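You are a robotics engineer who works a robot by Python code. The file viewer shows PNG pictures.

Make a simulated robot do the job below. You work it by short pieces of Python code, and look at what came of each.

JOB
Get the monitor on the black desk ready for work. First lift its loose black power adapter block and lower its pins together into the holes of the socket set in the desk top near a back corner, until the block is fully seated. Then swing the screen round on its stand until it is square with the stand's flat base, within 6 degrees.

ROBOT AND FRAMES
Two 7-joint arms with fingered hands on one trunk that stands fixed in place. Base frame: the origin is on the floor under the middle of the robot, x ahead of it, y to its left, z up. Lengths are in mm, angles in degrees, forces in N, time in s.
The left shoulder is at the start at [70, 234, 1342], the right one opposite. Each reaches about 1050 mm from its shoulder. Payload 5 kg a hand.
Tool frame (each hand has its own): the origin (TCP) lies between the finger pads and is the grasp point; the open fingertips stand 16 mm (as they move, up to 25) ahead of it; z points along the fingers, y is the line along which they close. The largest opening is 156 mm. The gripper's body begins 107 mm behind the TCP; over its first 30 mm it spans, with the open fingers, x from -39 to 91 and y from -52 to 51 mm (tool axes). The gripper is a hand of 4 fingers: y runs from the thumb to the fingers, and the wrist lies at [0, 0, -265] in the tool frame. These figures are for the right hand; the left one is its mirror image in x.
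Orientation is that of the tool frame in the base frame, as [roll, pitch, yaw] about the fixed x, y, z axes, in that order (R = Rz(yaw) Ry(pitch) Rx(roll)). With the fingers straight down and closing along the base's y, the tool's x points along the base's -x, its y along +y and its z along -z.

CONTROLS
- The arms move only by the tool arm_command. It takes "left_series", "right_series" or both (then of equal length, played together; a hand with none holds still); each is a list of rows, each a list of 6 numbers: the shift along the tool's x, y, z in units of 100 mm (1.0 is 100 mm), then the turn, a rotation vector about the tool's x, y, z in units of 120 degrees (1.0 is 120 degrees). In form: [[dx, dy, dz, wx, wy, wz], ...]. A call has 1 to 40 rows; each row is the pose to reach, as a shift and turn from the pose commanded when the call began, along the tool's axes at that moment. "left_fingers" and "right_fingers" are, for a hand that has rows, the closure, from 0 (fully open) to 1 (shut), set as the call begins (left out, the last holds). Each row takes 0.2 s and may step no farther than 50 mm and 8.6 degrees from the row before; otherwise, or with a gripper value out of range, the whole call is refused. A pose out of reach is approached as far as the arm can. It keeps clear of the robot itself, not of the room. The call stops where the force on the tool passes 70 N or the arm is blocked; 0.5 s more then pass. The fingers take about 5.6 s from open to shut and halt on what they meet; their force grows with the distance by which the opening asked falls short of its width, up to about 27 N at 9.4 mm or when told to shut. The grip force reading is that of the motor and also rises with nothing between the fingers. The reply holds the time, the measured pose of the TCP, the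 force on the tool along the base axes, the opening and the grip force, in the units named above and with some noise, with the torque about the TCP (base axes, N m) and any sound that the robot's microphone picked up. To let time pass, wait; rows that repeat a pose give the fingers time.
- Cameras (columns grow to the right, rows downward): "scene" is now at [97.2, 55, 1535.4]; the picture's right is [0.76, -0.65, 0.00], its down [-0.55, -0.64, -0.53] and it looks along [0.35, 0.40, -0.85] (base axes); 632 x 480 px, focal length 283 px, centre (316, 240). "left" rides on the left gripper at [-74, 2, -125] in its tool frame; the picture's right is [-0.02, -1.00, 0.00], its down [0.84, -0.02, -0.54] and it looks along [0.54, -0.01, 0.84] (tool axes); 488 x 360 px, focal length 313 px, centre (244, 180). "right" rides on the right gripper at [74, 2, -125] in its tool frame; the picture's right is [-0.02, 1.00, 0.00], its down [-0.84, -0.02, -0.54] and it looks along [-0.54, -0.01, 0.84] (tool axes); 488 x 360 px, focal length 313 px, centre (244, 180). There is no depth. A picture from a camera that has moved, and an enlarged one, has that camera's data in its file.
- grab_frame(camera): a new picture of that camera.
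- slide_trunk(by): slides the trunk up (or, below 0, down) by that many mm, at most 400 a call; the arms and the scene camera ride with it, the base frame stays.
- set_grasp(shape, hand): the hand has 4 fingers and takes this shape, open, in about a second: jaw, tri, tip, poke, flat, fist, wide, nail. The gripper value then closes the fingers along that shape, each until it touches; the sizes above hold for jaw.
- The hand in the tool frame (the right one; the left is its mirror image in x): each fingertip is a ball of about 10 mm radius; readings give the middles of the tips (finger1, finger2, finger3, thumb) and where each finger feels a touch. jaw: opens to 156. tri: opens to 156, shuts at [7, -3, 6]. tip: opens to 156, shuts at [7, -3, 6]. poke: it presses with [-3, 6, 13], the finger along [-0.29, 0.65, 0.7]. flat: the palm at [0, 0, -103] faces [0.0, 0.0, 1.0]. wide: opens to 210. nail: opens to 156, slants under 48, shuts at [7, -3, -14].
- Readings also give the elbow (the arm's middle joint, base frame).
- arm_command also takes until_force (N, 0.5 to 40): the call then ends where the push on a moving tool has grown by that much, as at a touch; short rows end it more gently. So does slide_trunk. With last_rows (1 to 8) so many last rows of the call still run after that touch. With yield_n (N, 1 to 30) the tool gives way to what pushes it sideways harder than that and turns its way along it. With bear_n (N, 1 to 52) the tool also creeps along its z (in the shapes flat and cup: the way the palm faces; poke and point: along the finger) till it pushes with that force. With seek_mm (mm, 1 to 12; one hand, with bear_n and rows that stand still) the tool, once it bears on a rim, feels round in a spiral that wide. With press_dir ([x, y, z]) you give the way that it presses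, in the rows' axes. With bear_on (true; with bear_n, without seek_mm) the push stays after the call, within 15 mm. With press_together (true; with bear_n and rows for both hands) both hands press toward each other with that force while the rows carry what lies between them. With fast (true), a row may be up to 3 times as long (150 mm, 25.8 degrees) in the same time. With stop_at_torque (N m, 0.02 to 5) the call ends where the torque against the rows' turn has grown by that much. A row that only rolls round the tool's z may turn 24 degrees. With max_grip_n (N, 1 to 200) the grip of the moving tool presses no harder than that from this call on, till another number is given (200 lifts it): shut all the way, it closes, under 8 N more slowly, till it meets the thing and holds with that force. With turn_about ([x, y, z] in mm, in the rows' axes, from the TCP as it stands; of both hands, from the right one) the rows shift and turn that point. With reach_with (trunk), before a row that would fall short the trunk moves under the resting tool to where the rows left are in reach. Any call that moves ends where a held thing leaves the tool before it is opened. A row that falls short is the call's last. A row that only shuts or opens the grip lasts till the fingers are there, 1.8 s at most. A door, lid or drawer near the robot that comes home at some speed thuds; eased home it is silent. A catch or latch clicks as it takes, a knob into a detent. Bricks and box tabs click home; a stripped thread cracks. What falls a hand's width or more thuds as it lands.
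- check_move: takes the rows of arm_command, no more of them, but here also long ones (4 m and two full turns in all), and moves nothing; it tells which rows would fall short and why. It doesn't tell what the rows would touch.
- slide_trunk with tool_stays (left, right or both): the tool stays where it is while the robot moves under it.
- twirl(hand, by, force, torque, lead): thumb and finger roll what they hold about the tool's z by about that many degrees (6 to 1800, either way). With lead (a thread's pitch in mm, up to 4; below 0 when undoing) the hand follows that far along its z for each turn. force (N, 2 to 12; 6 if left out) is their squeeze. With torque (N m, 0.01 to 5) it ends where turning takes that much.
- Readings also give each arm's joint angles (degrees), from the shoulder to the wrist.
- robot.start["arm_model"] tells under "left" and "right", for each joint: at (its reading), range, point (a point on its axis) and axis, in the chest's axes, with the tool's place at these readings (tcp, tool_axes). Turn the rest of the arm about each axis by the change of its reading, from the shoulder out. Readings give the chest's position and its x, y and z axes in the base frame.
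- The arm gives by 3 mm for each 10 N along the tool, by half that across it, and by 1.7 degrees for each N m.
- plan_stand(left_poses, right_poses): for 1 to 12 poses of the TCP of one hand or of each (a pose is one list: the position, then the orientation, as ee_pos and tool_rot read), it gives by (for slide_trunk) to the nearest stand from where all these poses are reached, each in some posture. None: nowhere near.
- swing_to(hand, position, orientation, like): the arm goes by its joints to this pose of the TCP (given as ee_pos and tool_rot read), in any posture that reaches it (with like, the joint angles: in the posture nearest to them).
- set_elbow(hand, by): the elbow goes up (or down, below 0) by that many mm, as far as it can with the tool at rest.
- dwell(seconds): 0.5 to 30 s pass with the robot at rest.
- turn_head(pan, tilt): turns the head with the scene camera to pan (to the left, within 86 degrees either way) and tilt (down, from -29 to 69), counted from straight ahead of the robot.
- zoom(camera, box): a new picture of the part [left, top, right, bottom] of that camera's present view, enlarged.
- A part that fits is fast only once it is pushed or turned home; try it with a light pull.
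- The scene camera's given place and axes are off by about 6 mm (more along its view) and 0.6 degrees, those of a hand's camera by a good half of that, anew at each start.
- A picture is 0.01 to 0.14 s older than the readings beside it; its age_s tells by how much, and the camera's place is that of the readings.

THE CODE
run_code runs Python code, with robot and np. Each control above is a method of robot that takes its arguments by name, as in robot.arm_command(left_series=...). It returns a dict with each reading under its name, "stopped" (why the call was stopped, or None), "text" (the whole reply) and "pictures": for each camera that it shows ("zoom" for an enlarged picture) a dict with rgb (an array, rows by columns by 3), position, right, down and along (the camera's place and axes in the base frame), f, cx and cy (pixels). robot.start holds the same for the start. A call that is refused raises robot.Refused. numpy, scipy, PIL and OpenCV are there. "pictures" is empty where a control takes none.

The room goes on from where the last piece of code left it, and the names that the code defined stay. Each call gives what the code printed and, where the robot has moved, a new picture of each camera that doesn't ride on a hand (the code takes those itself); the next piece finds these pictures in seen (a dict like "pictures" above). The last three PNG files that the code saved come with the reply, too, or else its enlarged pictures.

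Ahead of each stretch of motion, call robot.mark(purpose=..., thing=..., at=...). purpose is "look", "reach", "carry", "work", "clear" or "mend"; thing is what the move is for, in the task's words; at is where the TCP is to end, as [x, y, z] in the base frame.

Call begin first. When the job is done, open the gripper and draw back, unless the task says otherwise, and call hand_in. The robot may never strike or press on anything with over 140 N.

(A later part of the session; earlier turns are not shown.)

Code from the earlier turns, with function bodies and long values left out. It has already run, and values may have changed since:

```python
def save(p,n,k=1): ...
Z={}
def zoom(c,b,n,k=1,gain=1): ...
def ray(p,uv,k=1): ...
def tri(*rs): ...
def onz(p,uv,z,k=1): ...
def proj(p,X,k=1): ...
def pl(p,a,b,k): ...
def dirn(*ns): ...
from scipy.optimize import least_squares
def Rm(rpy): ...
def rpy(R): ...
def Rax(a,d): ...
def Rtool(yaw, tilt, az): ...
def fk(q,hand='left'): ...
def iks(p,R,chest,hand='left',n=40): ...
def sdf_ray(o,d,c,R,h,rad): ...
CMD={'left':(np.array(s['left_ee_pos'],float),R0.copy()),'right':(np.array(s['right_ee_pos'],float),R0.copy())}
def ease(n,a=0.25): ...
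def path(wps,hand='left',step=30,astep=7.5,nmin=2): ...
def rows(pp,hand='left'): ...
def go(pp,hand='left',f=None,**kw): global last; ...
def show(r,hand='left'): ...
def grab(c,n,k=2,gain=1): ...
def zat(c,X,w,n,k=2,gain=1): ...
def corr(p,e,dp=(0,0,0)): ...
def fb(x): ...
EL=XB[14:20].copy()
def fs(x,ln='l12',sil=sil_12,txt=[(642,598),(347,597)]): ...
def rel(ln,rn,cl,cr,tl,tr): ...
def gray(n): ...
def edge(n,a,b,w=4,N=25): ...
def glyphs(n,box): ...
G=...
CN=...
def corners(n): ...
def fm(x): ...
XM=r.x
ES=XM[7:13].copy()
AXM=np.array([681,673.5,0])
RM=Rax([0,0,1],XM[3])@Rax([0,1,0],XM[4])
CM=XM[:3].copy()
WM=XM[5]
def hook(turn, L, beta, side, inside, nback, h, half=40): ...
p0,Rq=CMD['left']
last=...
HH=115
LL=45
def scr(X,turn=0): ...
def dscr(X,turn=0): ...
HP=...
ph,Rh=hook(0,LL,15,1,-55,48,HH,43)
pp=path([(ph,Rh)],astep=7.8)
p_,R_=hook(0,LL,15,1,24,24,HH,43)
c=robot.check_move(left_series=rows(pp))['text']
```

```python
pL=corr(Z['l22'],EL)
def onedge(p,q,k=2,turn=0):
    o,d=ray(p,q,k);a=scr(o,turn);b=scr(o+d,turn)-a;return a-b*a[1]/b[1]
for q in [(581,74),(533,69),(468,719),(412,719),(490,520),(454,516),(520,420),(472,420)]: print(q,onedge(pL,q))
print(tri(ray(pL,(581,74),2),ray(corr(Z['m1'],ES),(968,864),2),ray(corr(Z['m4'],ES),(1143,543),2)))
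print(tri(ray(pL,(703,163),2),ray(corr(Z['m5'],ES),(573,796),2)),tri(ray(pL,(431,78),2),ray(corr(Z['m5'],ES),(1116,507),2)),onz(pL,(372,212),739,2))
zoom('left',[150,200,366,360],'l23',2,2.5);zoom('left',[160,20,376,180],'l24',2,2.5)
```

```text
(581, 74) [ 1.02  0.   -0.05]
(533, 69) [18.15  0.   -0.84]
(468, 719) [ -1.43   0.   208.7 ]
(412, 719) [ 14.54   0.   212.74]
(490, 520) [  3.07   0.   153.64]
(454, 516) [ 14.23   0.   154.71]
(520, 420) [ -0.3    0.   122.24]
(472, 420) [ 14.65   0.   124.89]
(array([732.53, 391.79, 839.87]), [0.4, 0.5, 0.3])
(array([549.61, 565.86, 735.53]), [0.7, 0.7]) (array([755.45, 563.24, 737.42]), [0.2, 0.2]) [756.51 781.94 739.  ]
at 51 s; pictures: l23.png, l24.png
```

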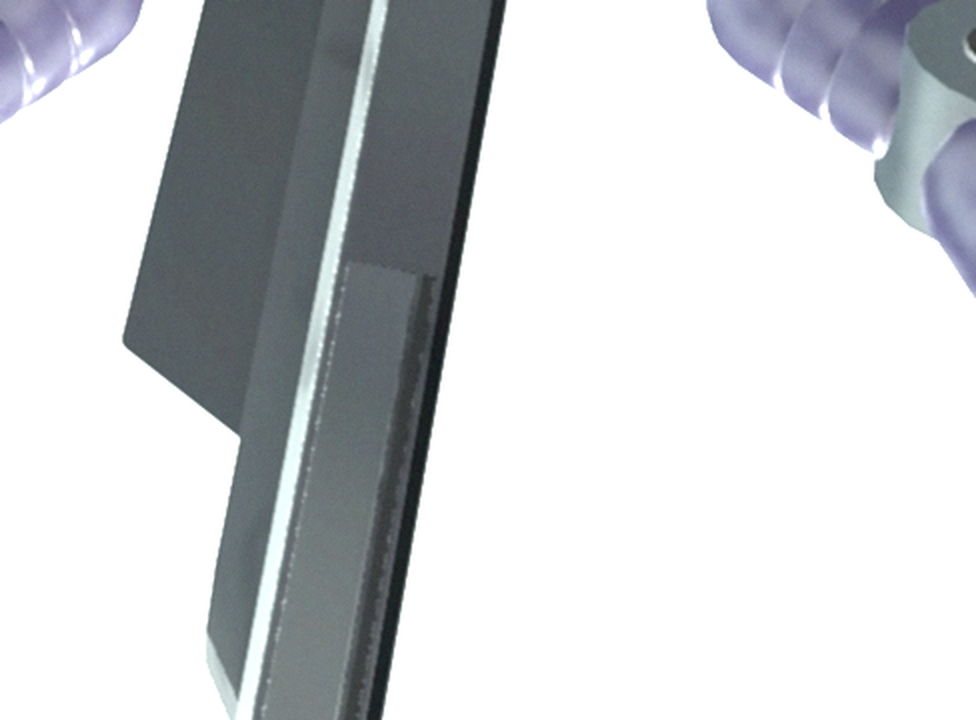

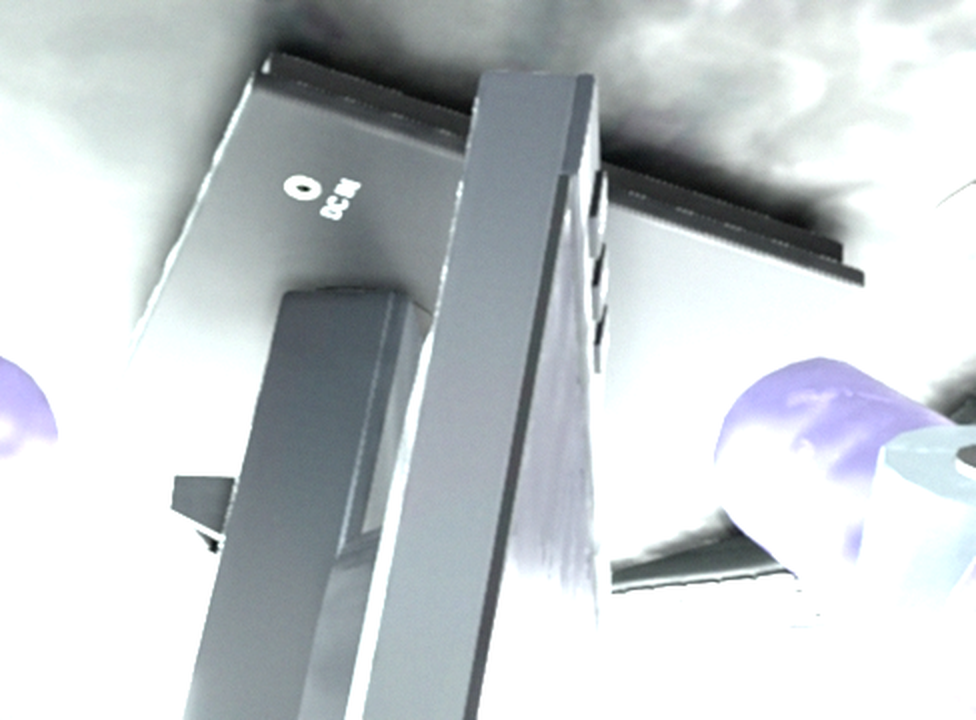

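```python
IN=23
go(path([hook(4,LL,15,1,IN,28,HH,43)],step=16))
pe,Re=hook(-31,LL,15,1,IN,28,HH,43)
robot.mark(purpose='work',thing='screen',at=[float(v) for v in pe])
if not last['stopped']:
    go([hook(t,LL,15,1,IN,28,HH,43) for t in np.arange(3,-8.1,-1)],until_force=18)
grab('left','l25',2,2);zoom('scene',[215,25,445,198],'m7',2,1.5)
```

```text
time_s: 53.2
left_ee_pos: [731.9, 413.5, 951.4]
left_tool_rot: [172.4, -45.2, 117.9]
left_contact_force: [0.8, -0.4, -0.1]
left_moment: [0.02, 0.0, 0.0]
left_opening: 65.7
left_gripper_force: 0.1
left_shape: tri
left_fingertips: [[-22.3, 41.9, 6.0], [22.5, 41.7, 5.9], [21.0, -42.6, 6.0], [-21.6, -43.5, 6.2]]
left_joint angles: [52.1, 10.7, -37.4, 42.8, -4.9, -109.9, 34.4]
left_elbow: [360.7, 278.7, 1148.0]
left joints allow a turn about the tool's z of: [220.0, -140.0]
trunk travel left (down, up): [-729.0, 211.0]
chest position: [0.9, 0.5, 1341.6]
head pan, tilt: [49.3, 57.9]
time_s: 56.1
left_ee_pos: [678.1, 409.8, 952.1]
left_tool_rot: [172.1, -44.9, 106.2]
left_contact_force: [1.8, -0.5, -0.6]
left_moment: [0.04, 0.02, -0.04]
left_opening: 65.6
left_gripper_force: 0.0
left_shape: tri
left_fingertips: [[-22.3, 41.9, 6.0], [21.1, 40.6, 5.8], [21.0, -42.6, 6.0], [-21.6, -43.5, 6.2]]
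left_touch: [-, [23.0, 32.8, 5.8], -, -]
left_joint angles: [35.5, 21.6, -36.6, 74.8, -6.2, -114.8, 27.6]
left_elbow: [286.0, 344.8, 1087.3]
left joints allow a turn about the tool's z of: [200.0, -160.0]
trunk travel left (down, up): [-729.0, 211.0]
chest position: [0.8, 0.9, 1342.1]
head pan, tilt: [49.3, 57.9]
at 56 s; pictures: scene, l25.png, m7.png
```

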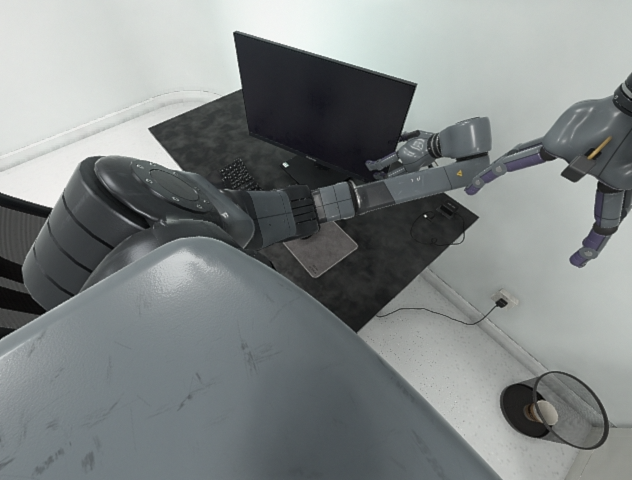

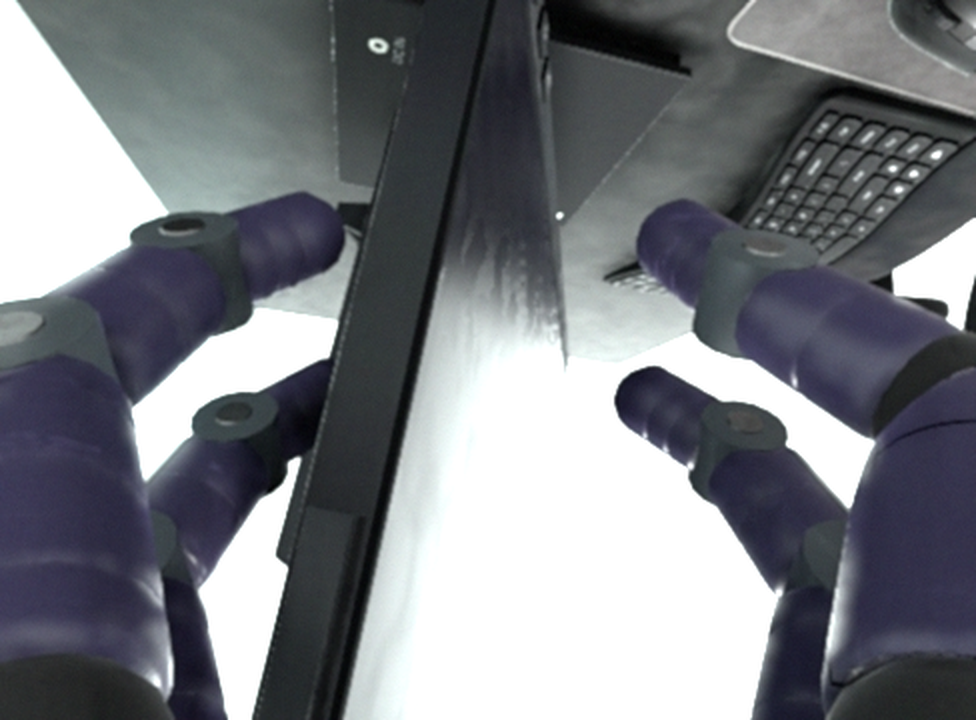

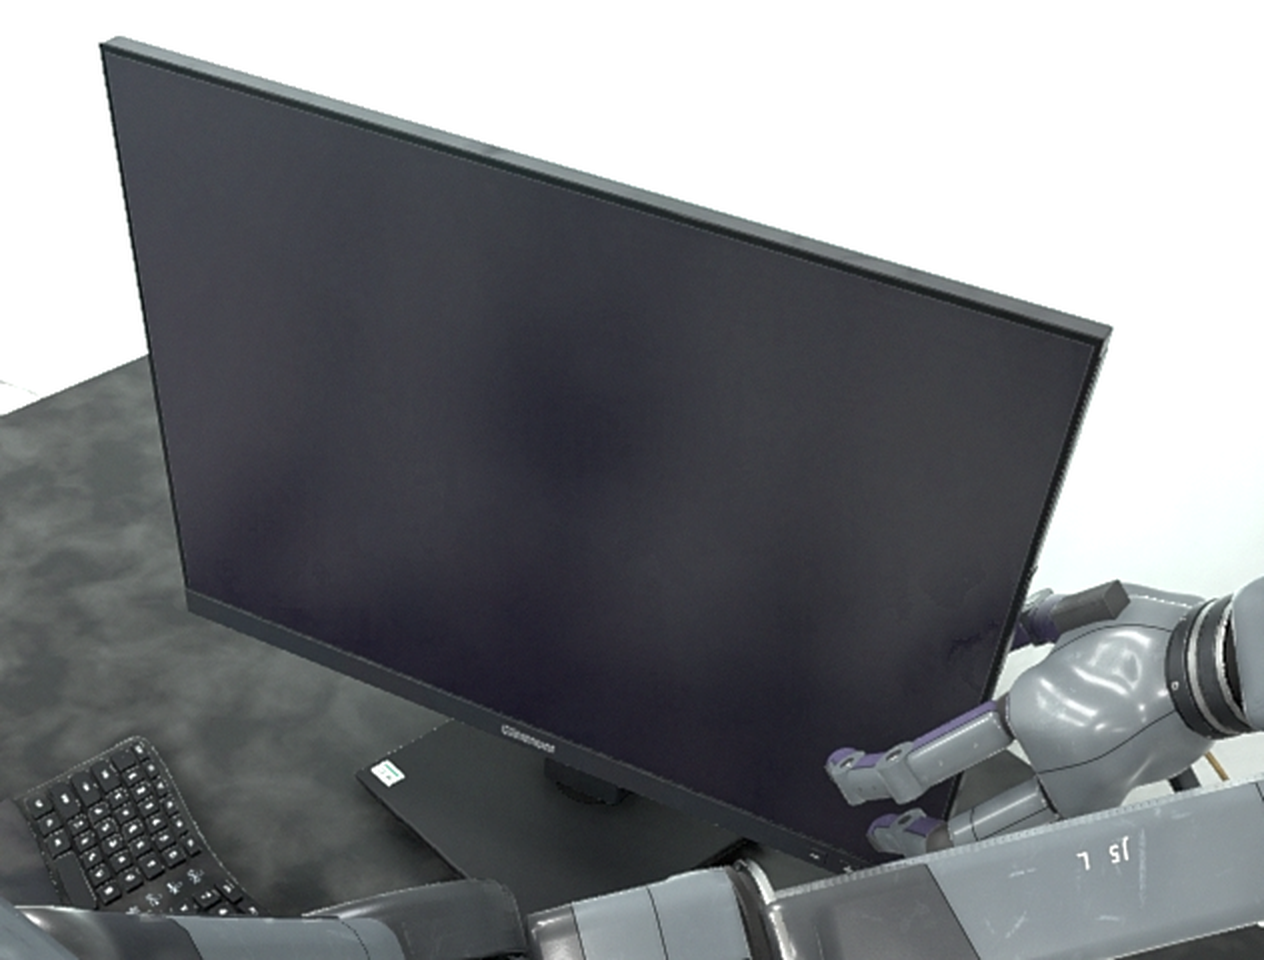

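```python
def ang(n,pts,k=2):
    p=corr(Z[n],ES)
    def f(x):
        T=Rax([0,0,1],x[0]);e=[]
        for v,q in pts:
            X=AXM+T@(CM+RM@(np.array(v)*[1,WM/2,XM[6]])-AXM)+[x[1],x[2],0];o,d=ray(p,q,k);e+=list(np.cross(X-o,d))
        return e
    r=least_squares(f,[0,0,0]);return r.x,r.cost
a,_=ang('m7',[((0,1,0),(187,609)),((1,1,1),(100,45)),((1,-1,1),(1106,339))]);print(a,_)
tend=-30-(a[0]+8);print(tend)
ts=-8+(tend+8)*ease(24,0.2)
pp=[hook(t,LL,15,1,IN,28,HH,43) for t in ts]
c=robot.check_move(left_series=rows(pp))['text'];print(c)
if c.startswith('every') and abs(a[0]+8)<3:
    go(pp,until_force=15)
    grab('left','l26',2,2);zoom('scene',[205,5,465,202],'m8',2,1.5)
```

```text
[-9.43 -1.03  0.31] 1.6690900364003547
-28.56932856810067
every row is in reach
left fingertips at the last pose, as now bent (base frame): [[627.0, 410.0, 937.0], [628.0, 441.0, 968.0], [546.0, 456.0, 960.0], [543.0, 425.0, 929.0]]
time_s: 61.2
left_ee_pos: [584.8, 426.6, 953.0]
left_tool_rot: [172.5, -44.7, 85.1]
left_contact_force: [1.2, -0.1, -0.1]
left_moment: [-0.01, 0.02, 0.01]
left_opening: 66.0
left_gripper_force: 0.1
left_shape: tri
left_fingertips: [[-22.3, 41.9, 6.0], [22.2, 42.2, 5.7], [21.0, -42.6, 6.0], [-21.6, -43.5, 6.2]]
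left_touch: [-, [22.6, 34.0, 6.0], -, -]
left_joint angles: [12.7, 39.1, -32.4, 108.6, -4.8, -109.3, 18.6]
left_elbow: [158.9, 438.8, 1070.3]
left joints allow a turn about the tool's z of: [220.0, -190.0]
trunk travel left (down, up): [-729.0, 211.0]
chest position: [0.7, -0.0, 1343.3]
head pan, tilt: [49.3, 57.9]
at 61 s; pictures: scene, l26.png, m8.png
```

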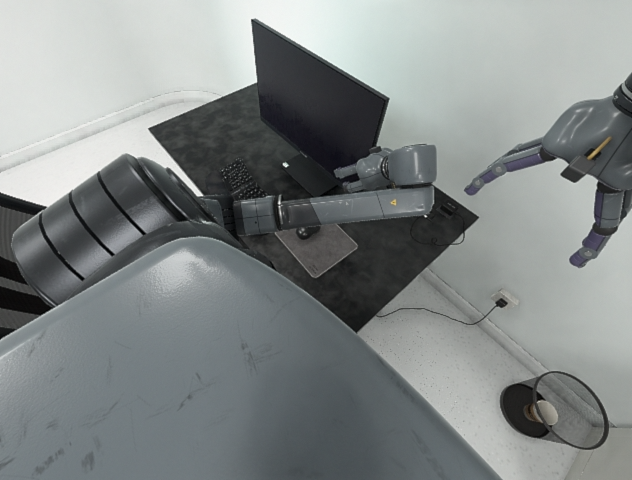

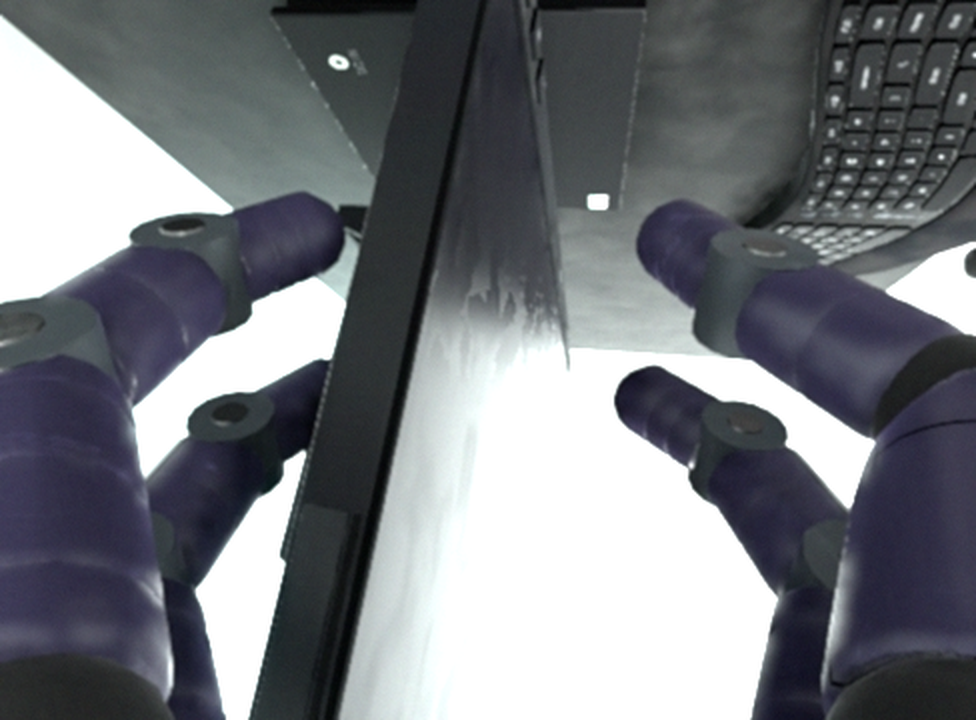

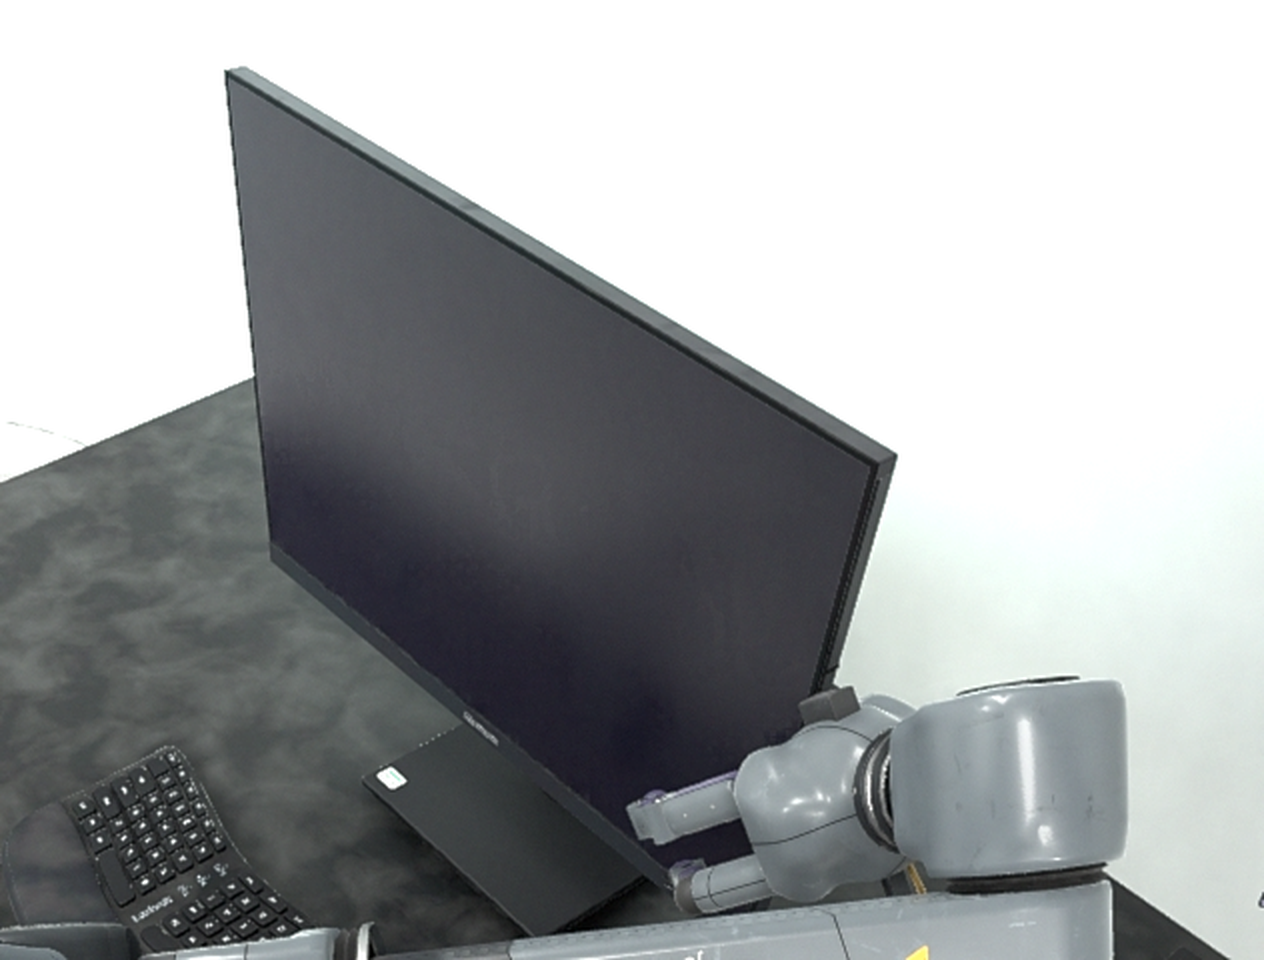

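```python
a,cst=ang('m8',[((0,1,0),(270,559)),((1,1,1),(225,71)),((1,-1,1),(880,464))]);print(a,cst,'to base',XM[3]+a[0]-XM[16])
p=corr(Z['l26'],EL);B=[onz(p,q,738,2) for q in[(272,13),(646,9),(619,209)]];print(B)
W=[hook(-30,43,15,1,0,46,110,43),hook(-30,33,13,1,-62,40,88,43),hook(-30,20,8,1,-110,-85,70,43)]
pp=path(W,step=18);print([w[0] for w in W],len(pp))
HO=HP.copy();HO[:4,1]*=2.05
for H_ in(HP,HO):print(np.min([dscr(p+H_@R.T,-30) for p,R in pp[2:]],0))
c=robot.check_move(left_series=rows(pp))['text'];print(c)
if c.startswith('every') and abs(XM[3]+a[0]-XM[16])<2:
    robot.mark(purpose='clear',thing='screen',at=[float(v) for v in W[-1][0]])
    go(pp,f=0.0)
    zoom('scene',[205,5,485,218],'m9',2,1.5);zat('right',[860,215,730],110,'r15',2,1.6);grab('left','l27',2,1.6)
```

```text
[-29.49  -1.97   1.61] 1.9847840442367533 to base 0.5020701255990072
[array([753.54, 560.14, 738.  ]), array([549.08, 564.34, 738.  ]), array([552.53, 788.23, 738.  ])]
[array([596.37, 407.35, 945.75]), array([587.54, 343.9 , 925.07]), array([460.94, 295.39, 921.47])] 17
Traceback (most recent call last):
  File "code40", line 6, in <module>
    HO=HP.copy();HO[:4,1]*=2.05
                 ^^^^^^^^^^^^^^
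numpy._core._exceptions._UFuncOutputCastingError: Cannot cast ufunc 'multiply' output from dtype('float64') to dtype('int64') with casting rule 'same_kind'
at 61 s; pictures: none, as the robot has not moved
```

```python
HO=HP.astype(float);HO[:4,1]*=2.05
dm=[np.min([dscr(p+H_@R.T,-29.5) for p,R in pp[2:]],0) for H_ in(HP,HO)];print(dm)
c=robot.check_move(left_series=rows(pp))['text'];print(c)
if c.startswith('every') and np.min(dm)>13:
    robot.mark(purpose='clear',thing='screen',at=[float(v) for v in W[-1][0]])
    go(pp,f=0.0)
    zoom('scene',[205,5,485,218],'m9',2,1.5);zat('right',[860,215,730],110,'r15',2,1.6);grab('left','l27',2,1.6)
```

```text
[array([ 21.49,  23.78,  35.16,  38.03,  42.76,  82.09, 137.09, 142.75, 180.93]), array([ 65.08,  67.58,  78.86,  80.56,  42.76,  82.09, 137.09, 142.75, 180.93])]
every row is in reach
left fingertips at the last pose, as now bent (base frame): [[502.0, 275.0, 910.0], [504.0, 316.0, 925.0], [419.0, 322.0, 921.0], [417.0, 280.0, 906.0]]
time_s: 65.0
left_ee_pos: [461.0, 297.3, 919.9]
left_tool_rot: [177.4, -20.1, 87.0]
left_contact_force: [-0.1, 0.1, 0.4]
left_moment: [-0.04, -0.02, 0.01]
left_opening: 155.8
left_gripper_force: 0.2
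left_shape: tri
left_fingertips: [[-21.6, 87.1, 6.8], [21.4, 88.1, 6.7], [22.2, -88.4, 7.3], [-22.3, -87.9, 7.3]]
left_joint angles: [3.2, 44.3, -32.2, 130.8, 22.3, -115.1, 40.7]
left_elbow: [115.8, 465.0, 1081.4]
left joints allow a turn about the tool's z of: [230.0, -130.0]
trunk travel left (down, up): [-729.0, 211.0]
chest position: [0.7, 0.1, 1342.9]
head pan, tilt: [49.3, 57.9]
at 65 s; pictures: scene, m9.png, r15.png, l27.png
```

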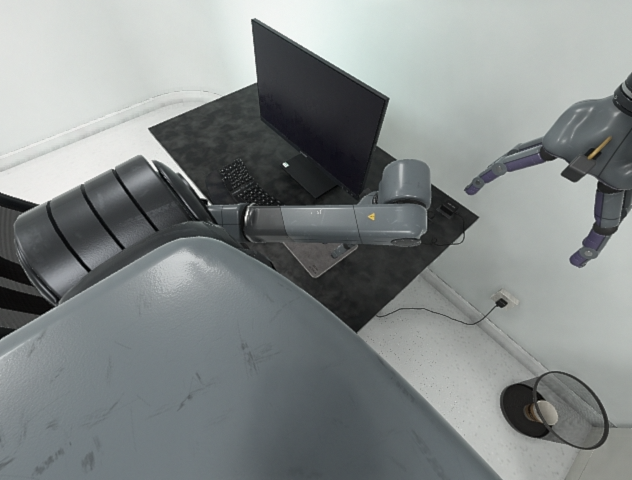

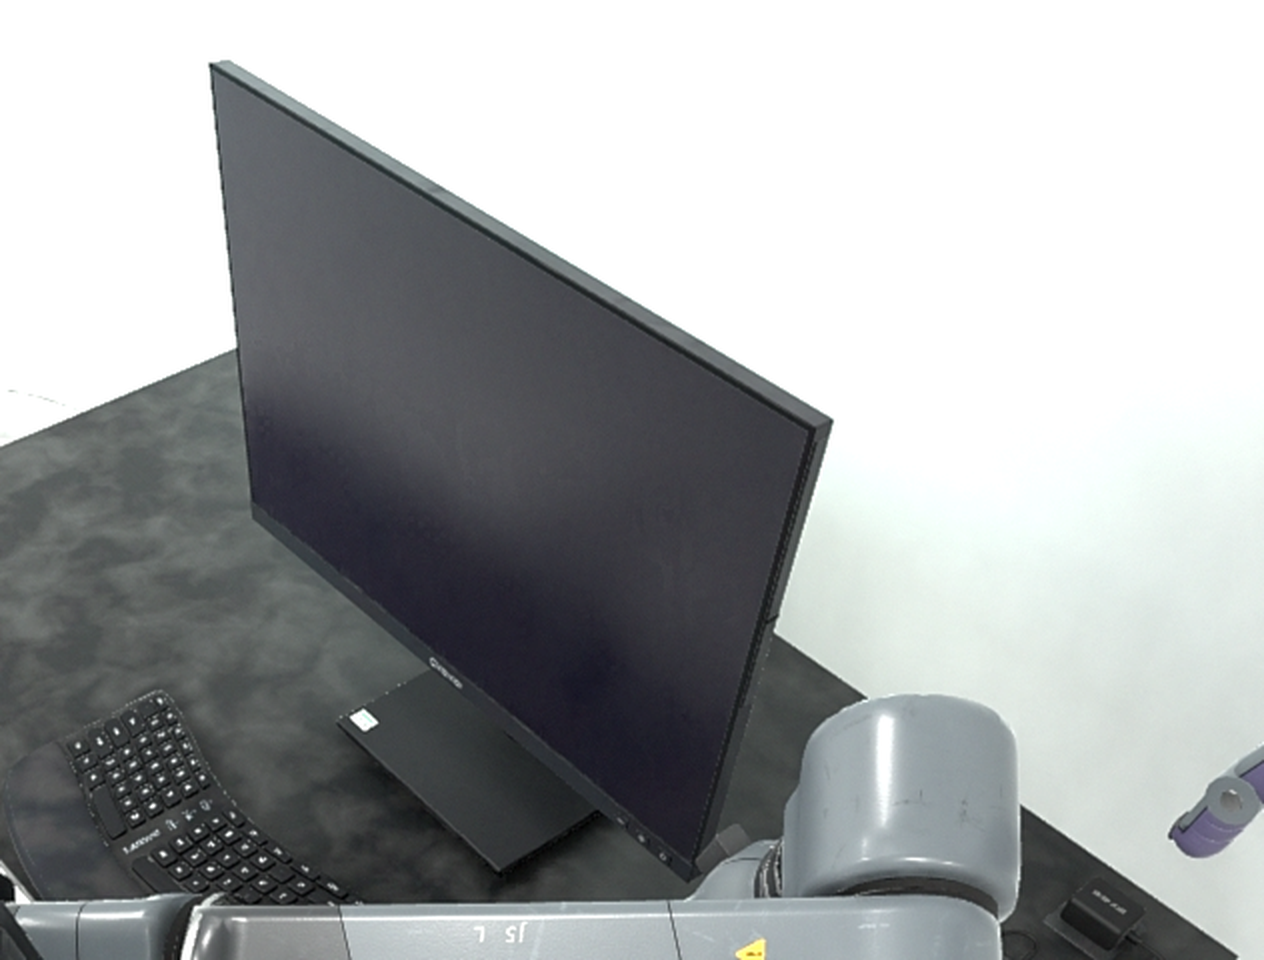

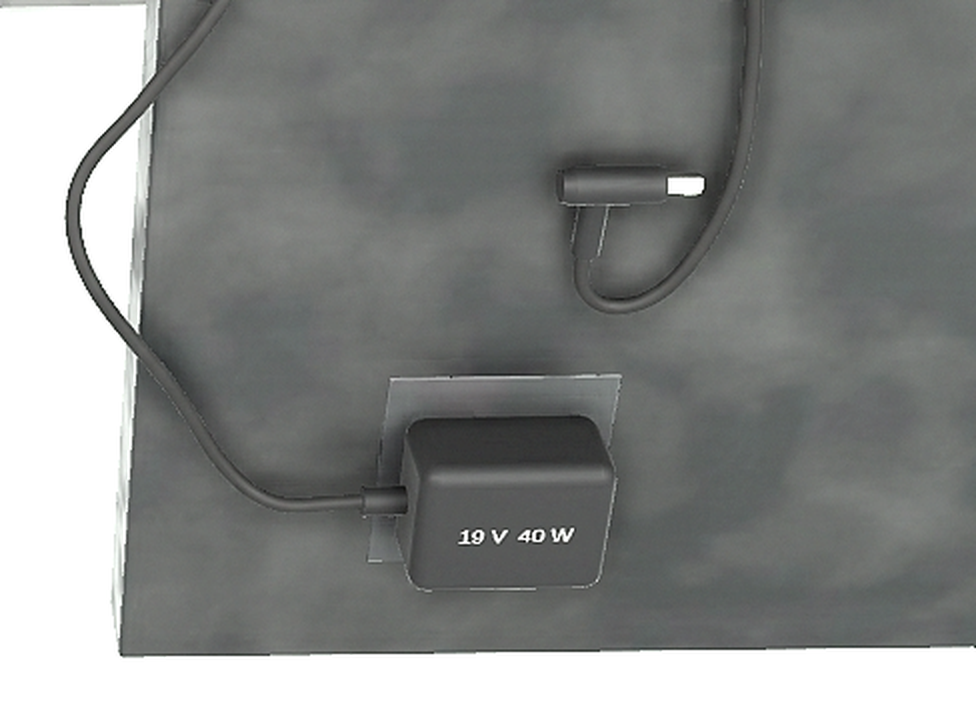

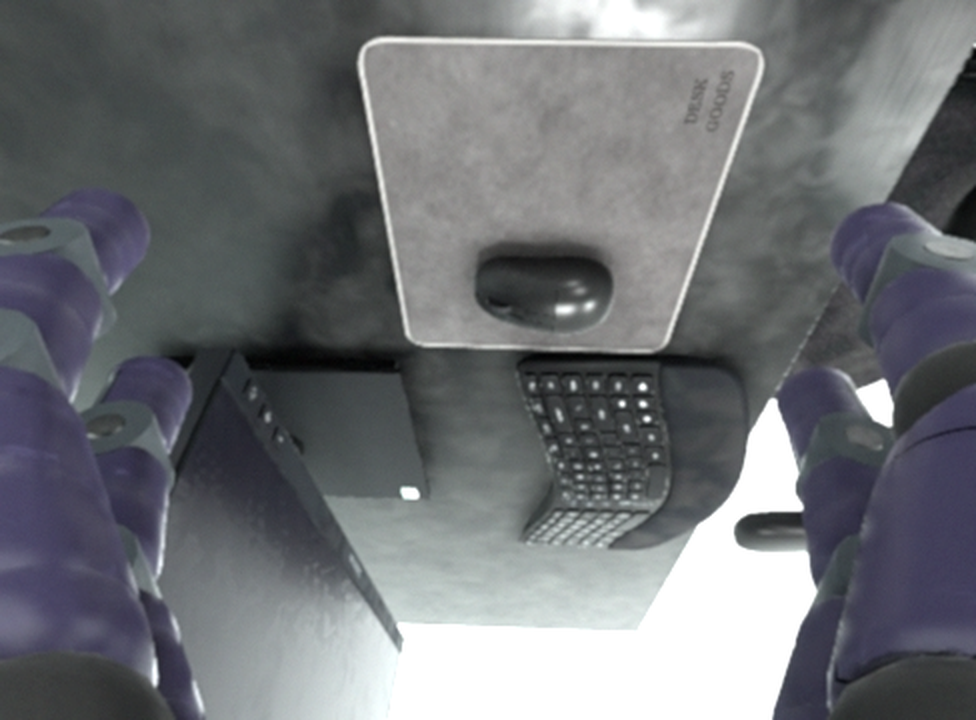

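```python
a,cst=ang('m9',[((0,1,0),(252,518)),((0,-1,0),(688,881)),((1,1,1),(209,65)),((1,-1,1),(817,428))]);print(XM[3]+a[0]-XM[16],cst)
p=corr(Z['l27'],EL);d1=onz(p,(403,638),840,2)-onz(p,(234,349),840,2);d2=onz(p,(428,498),738,2)-onz(p,(401,373),738,2)
print(np.degrees(np.arctan2(d1[1],d1[0])-np.arctan2(d2[1],d2[0])))
```

```text
0.6996276830479953 4.448915847689828
1.1416999161241774
at 65 s; pictures: none, as the robot has not moved
```

Request:
hand_in()

```text
Handed in.
```

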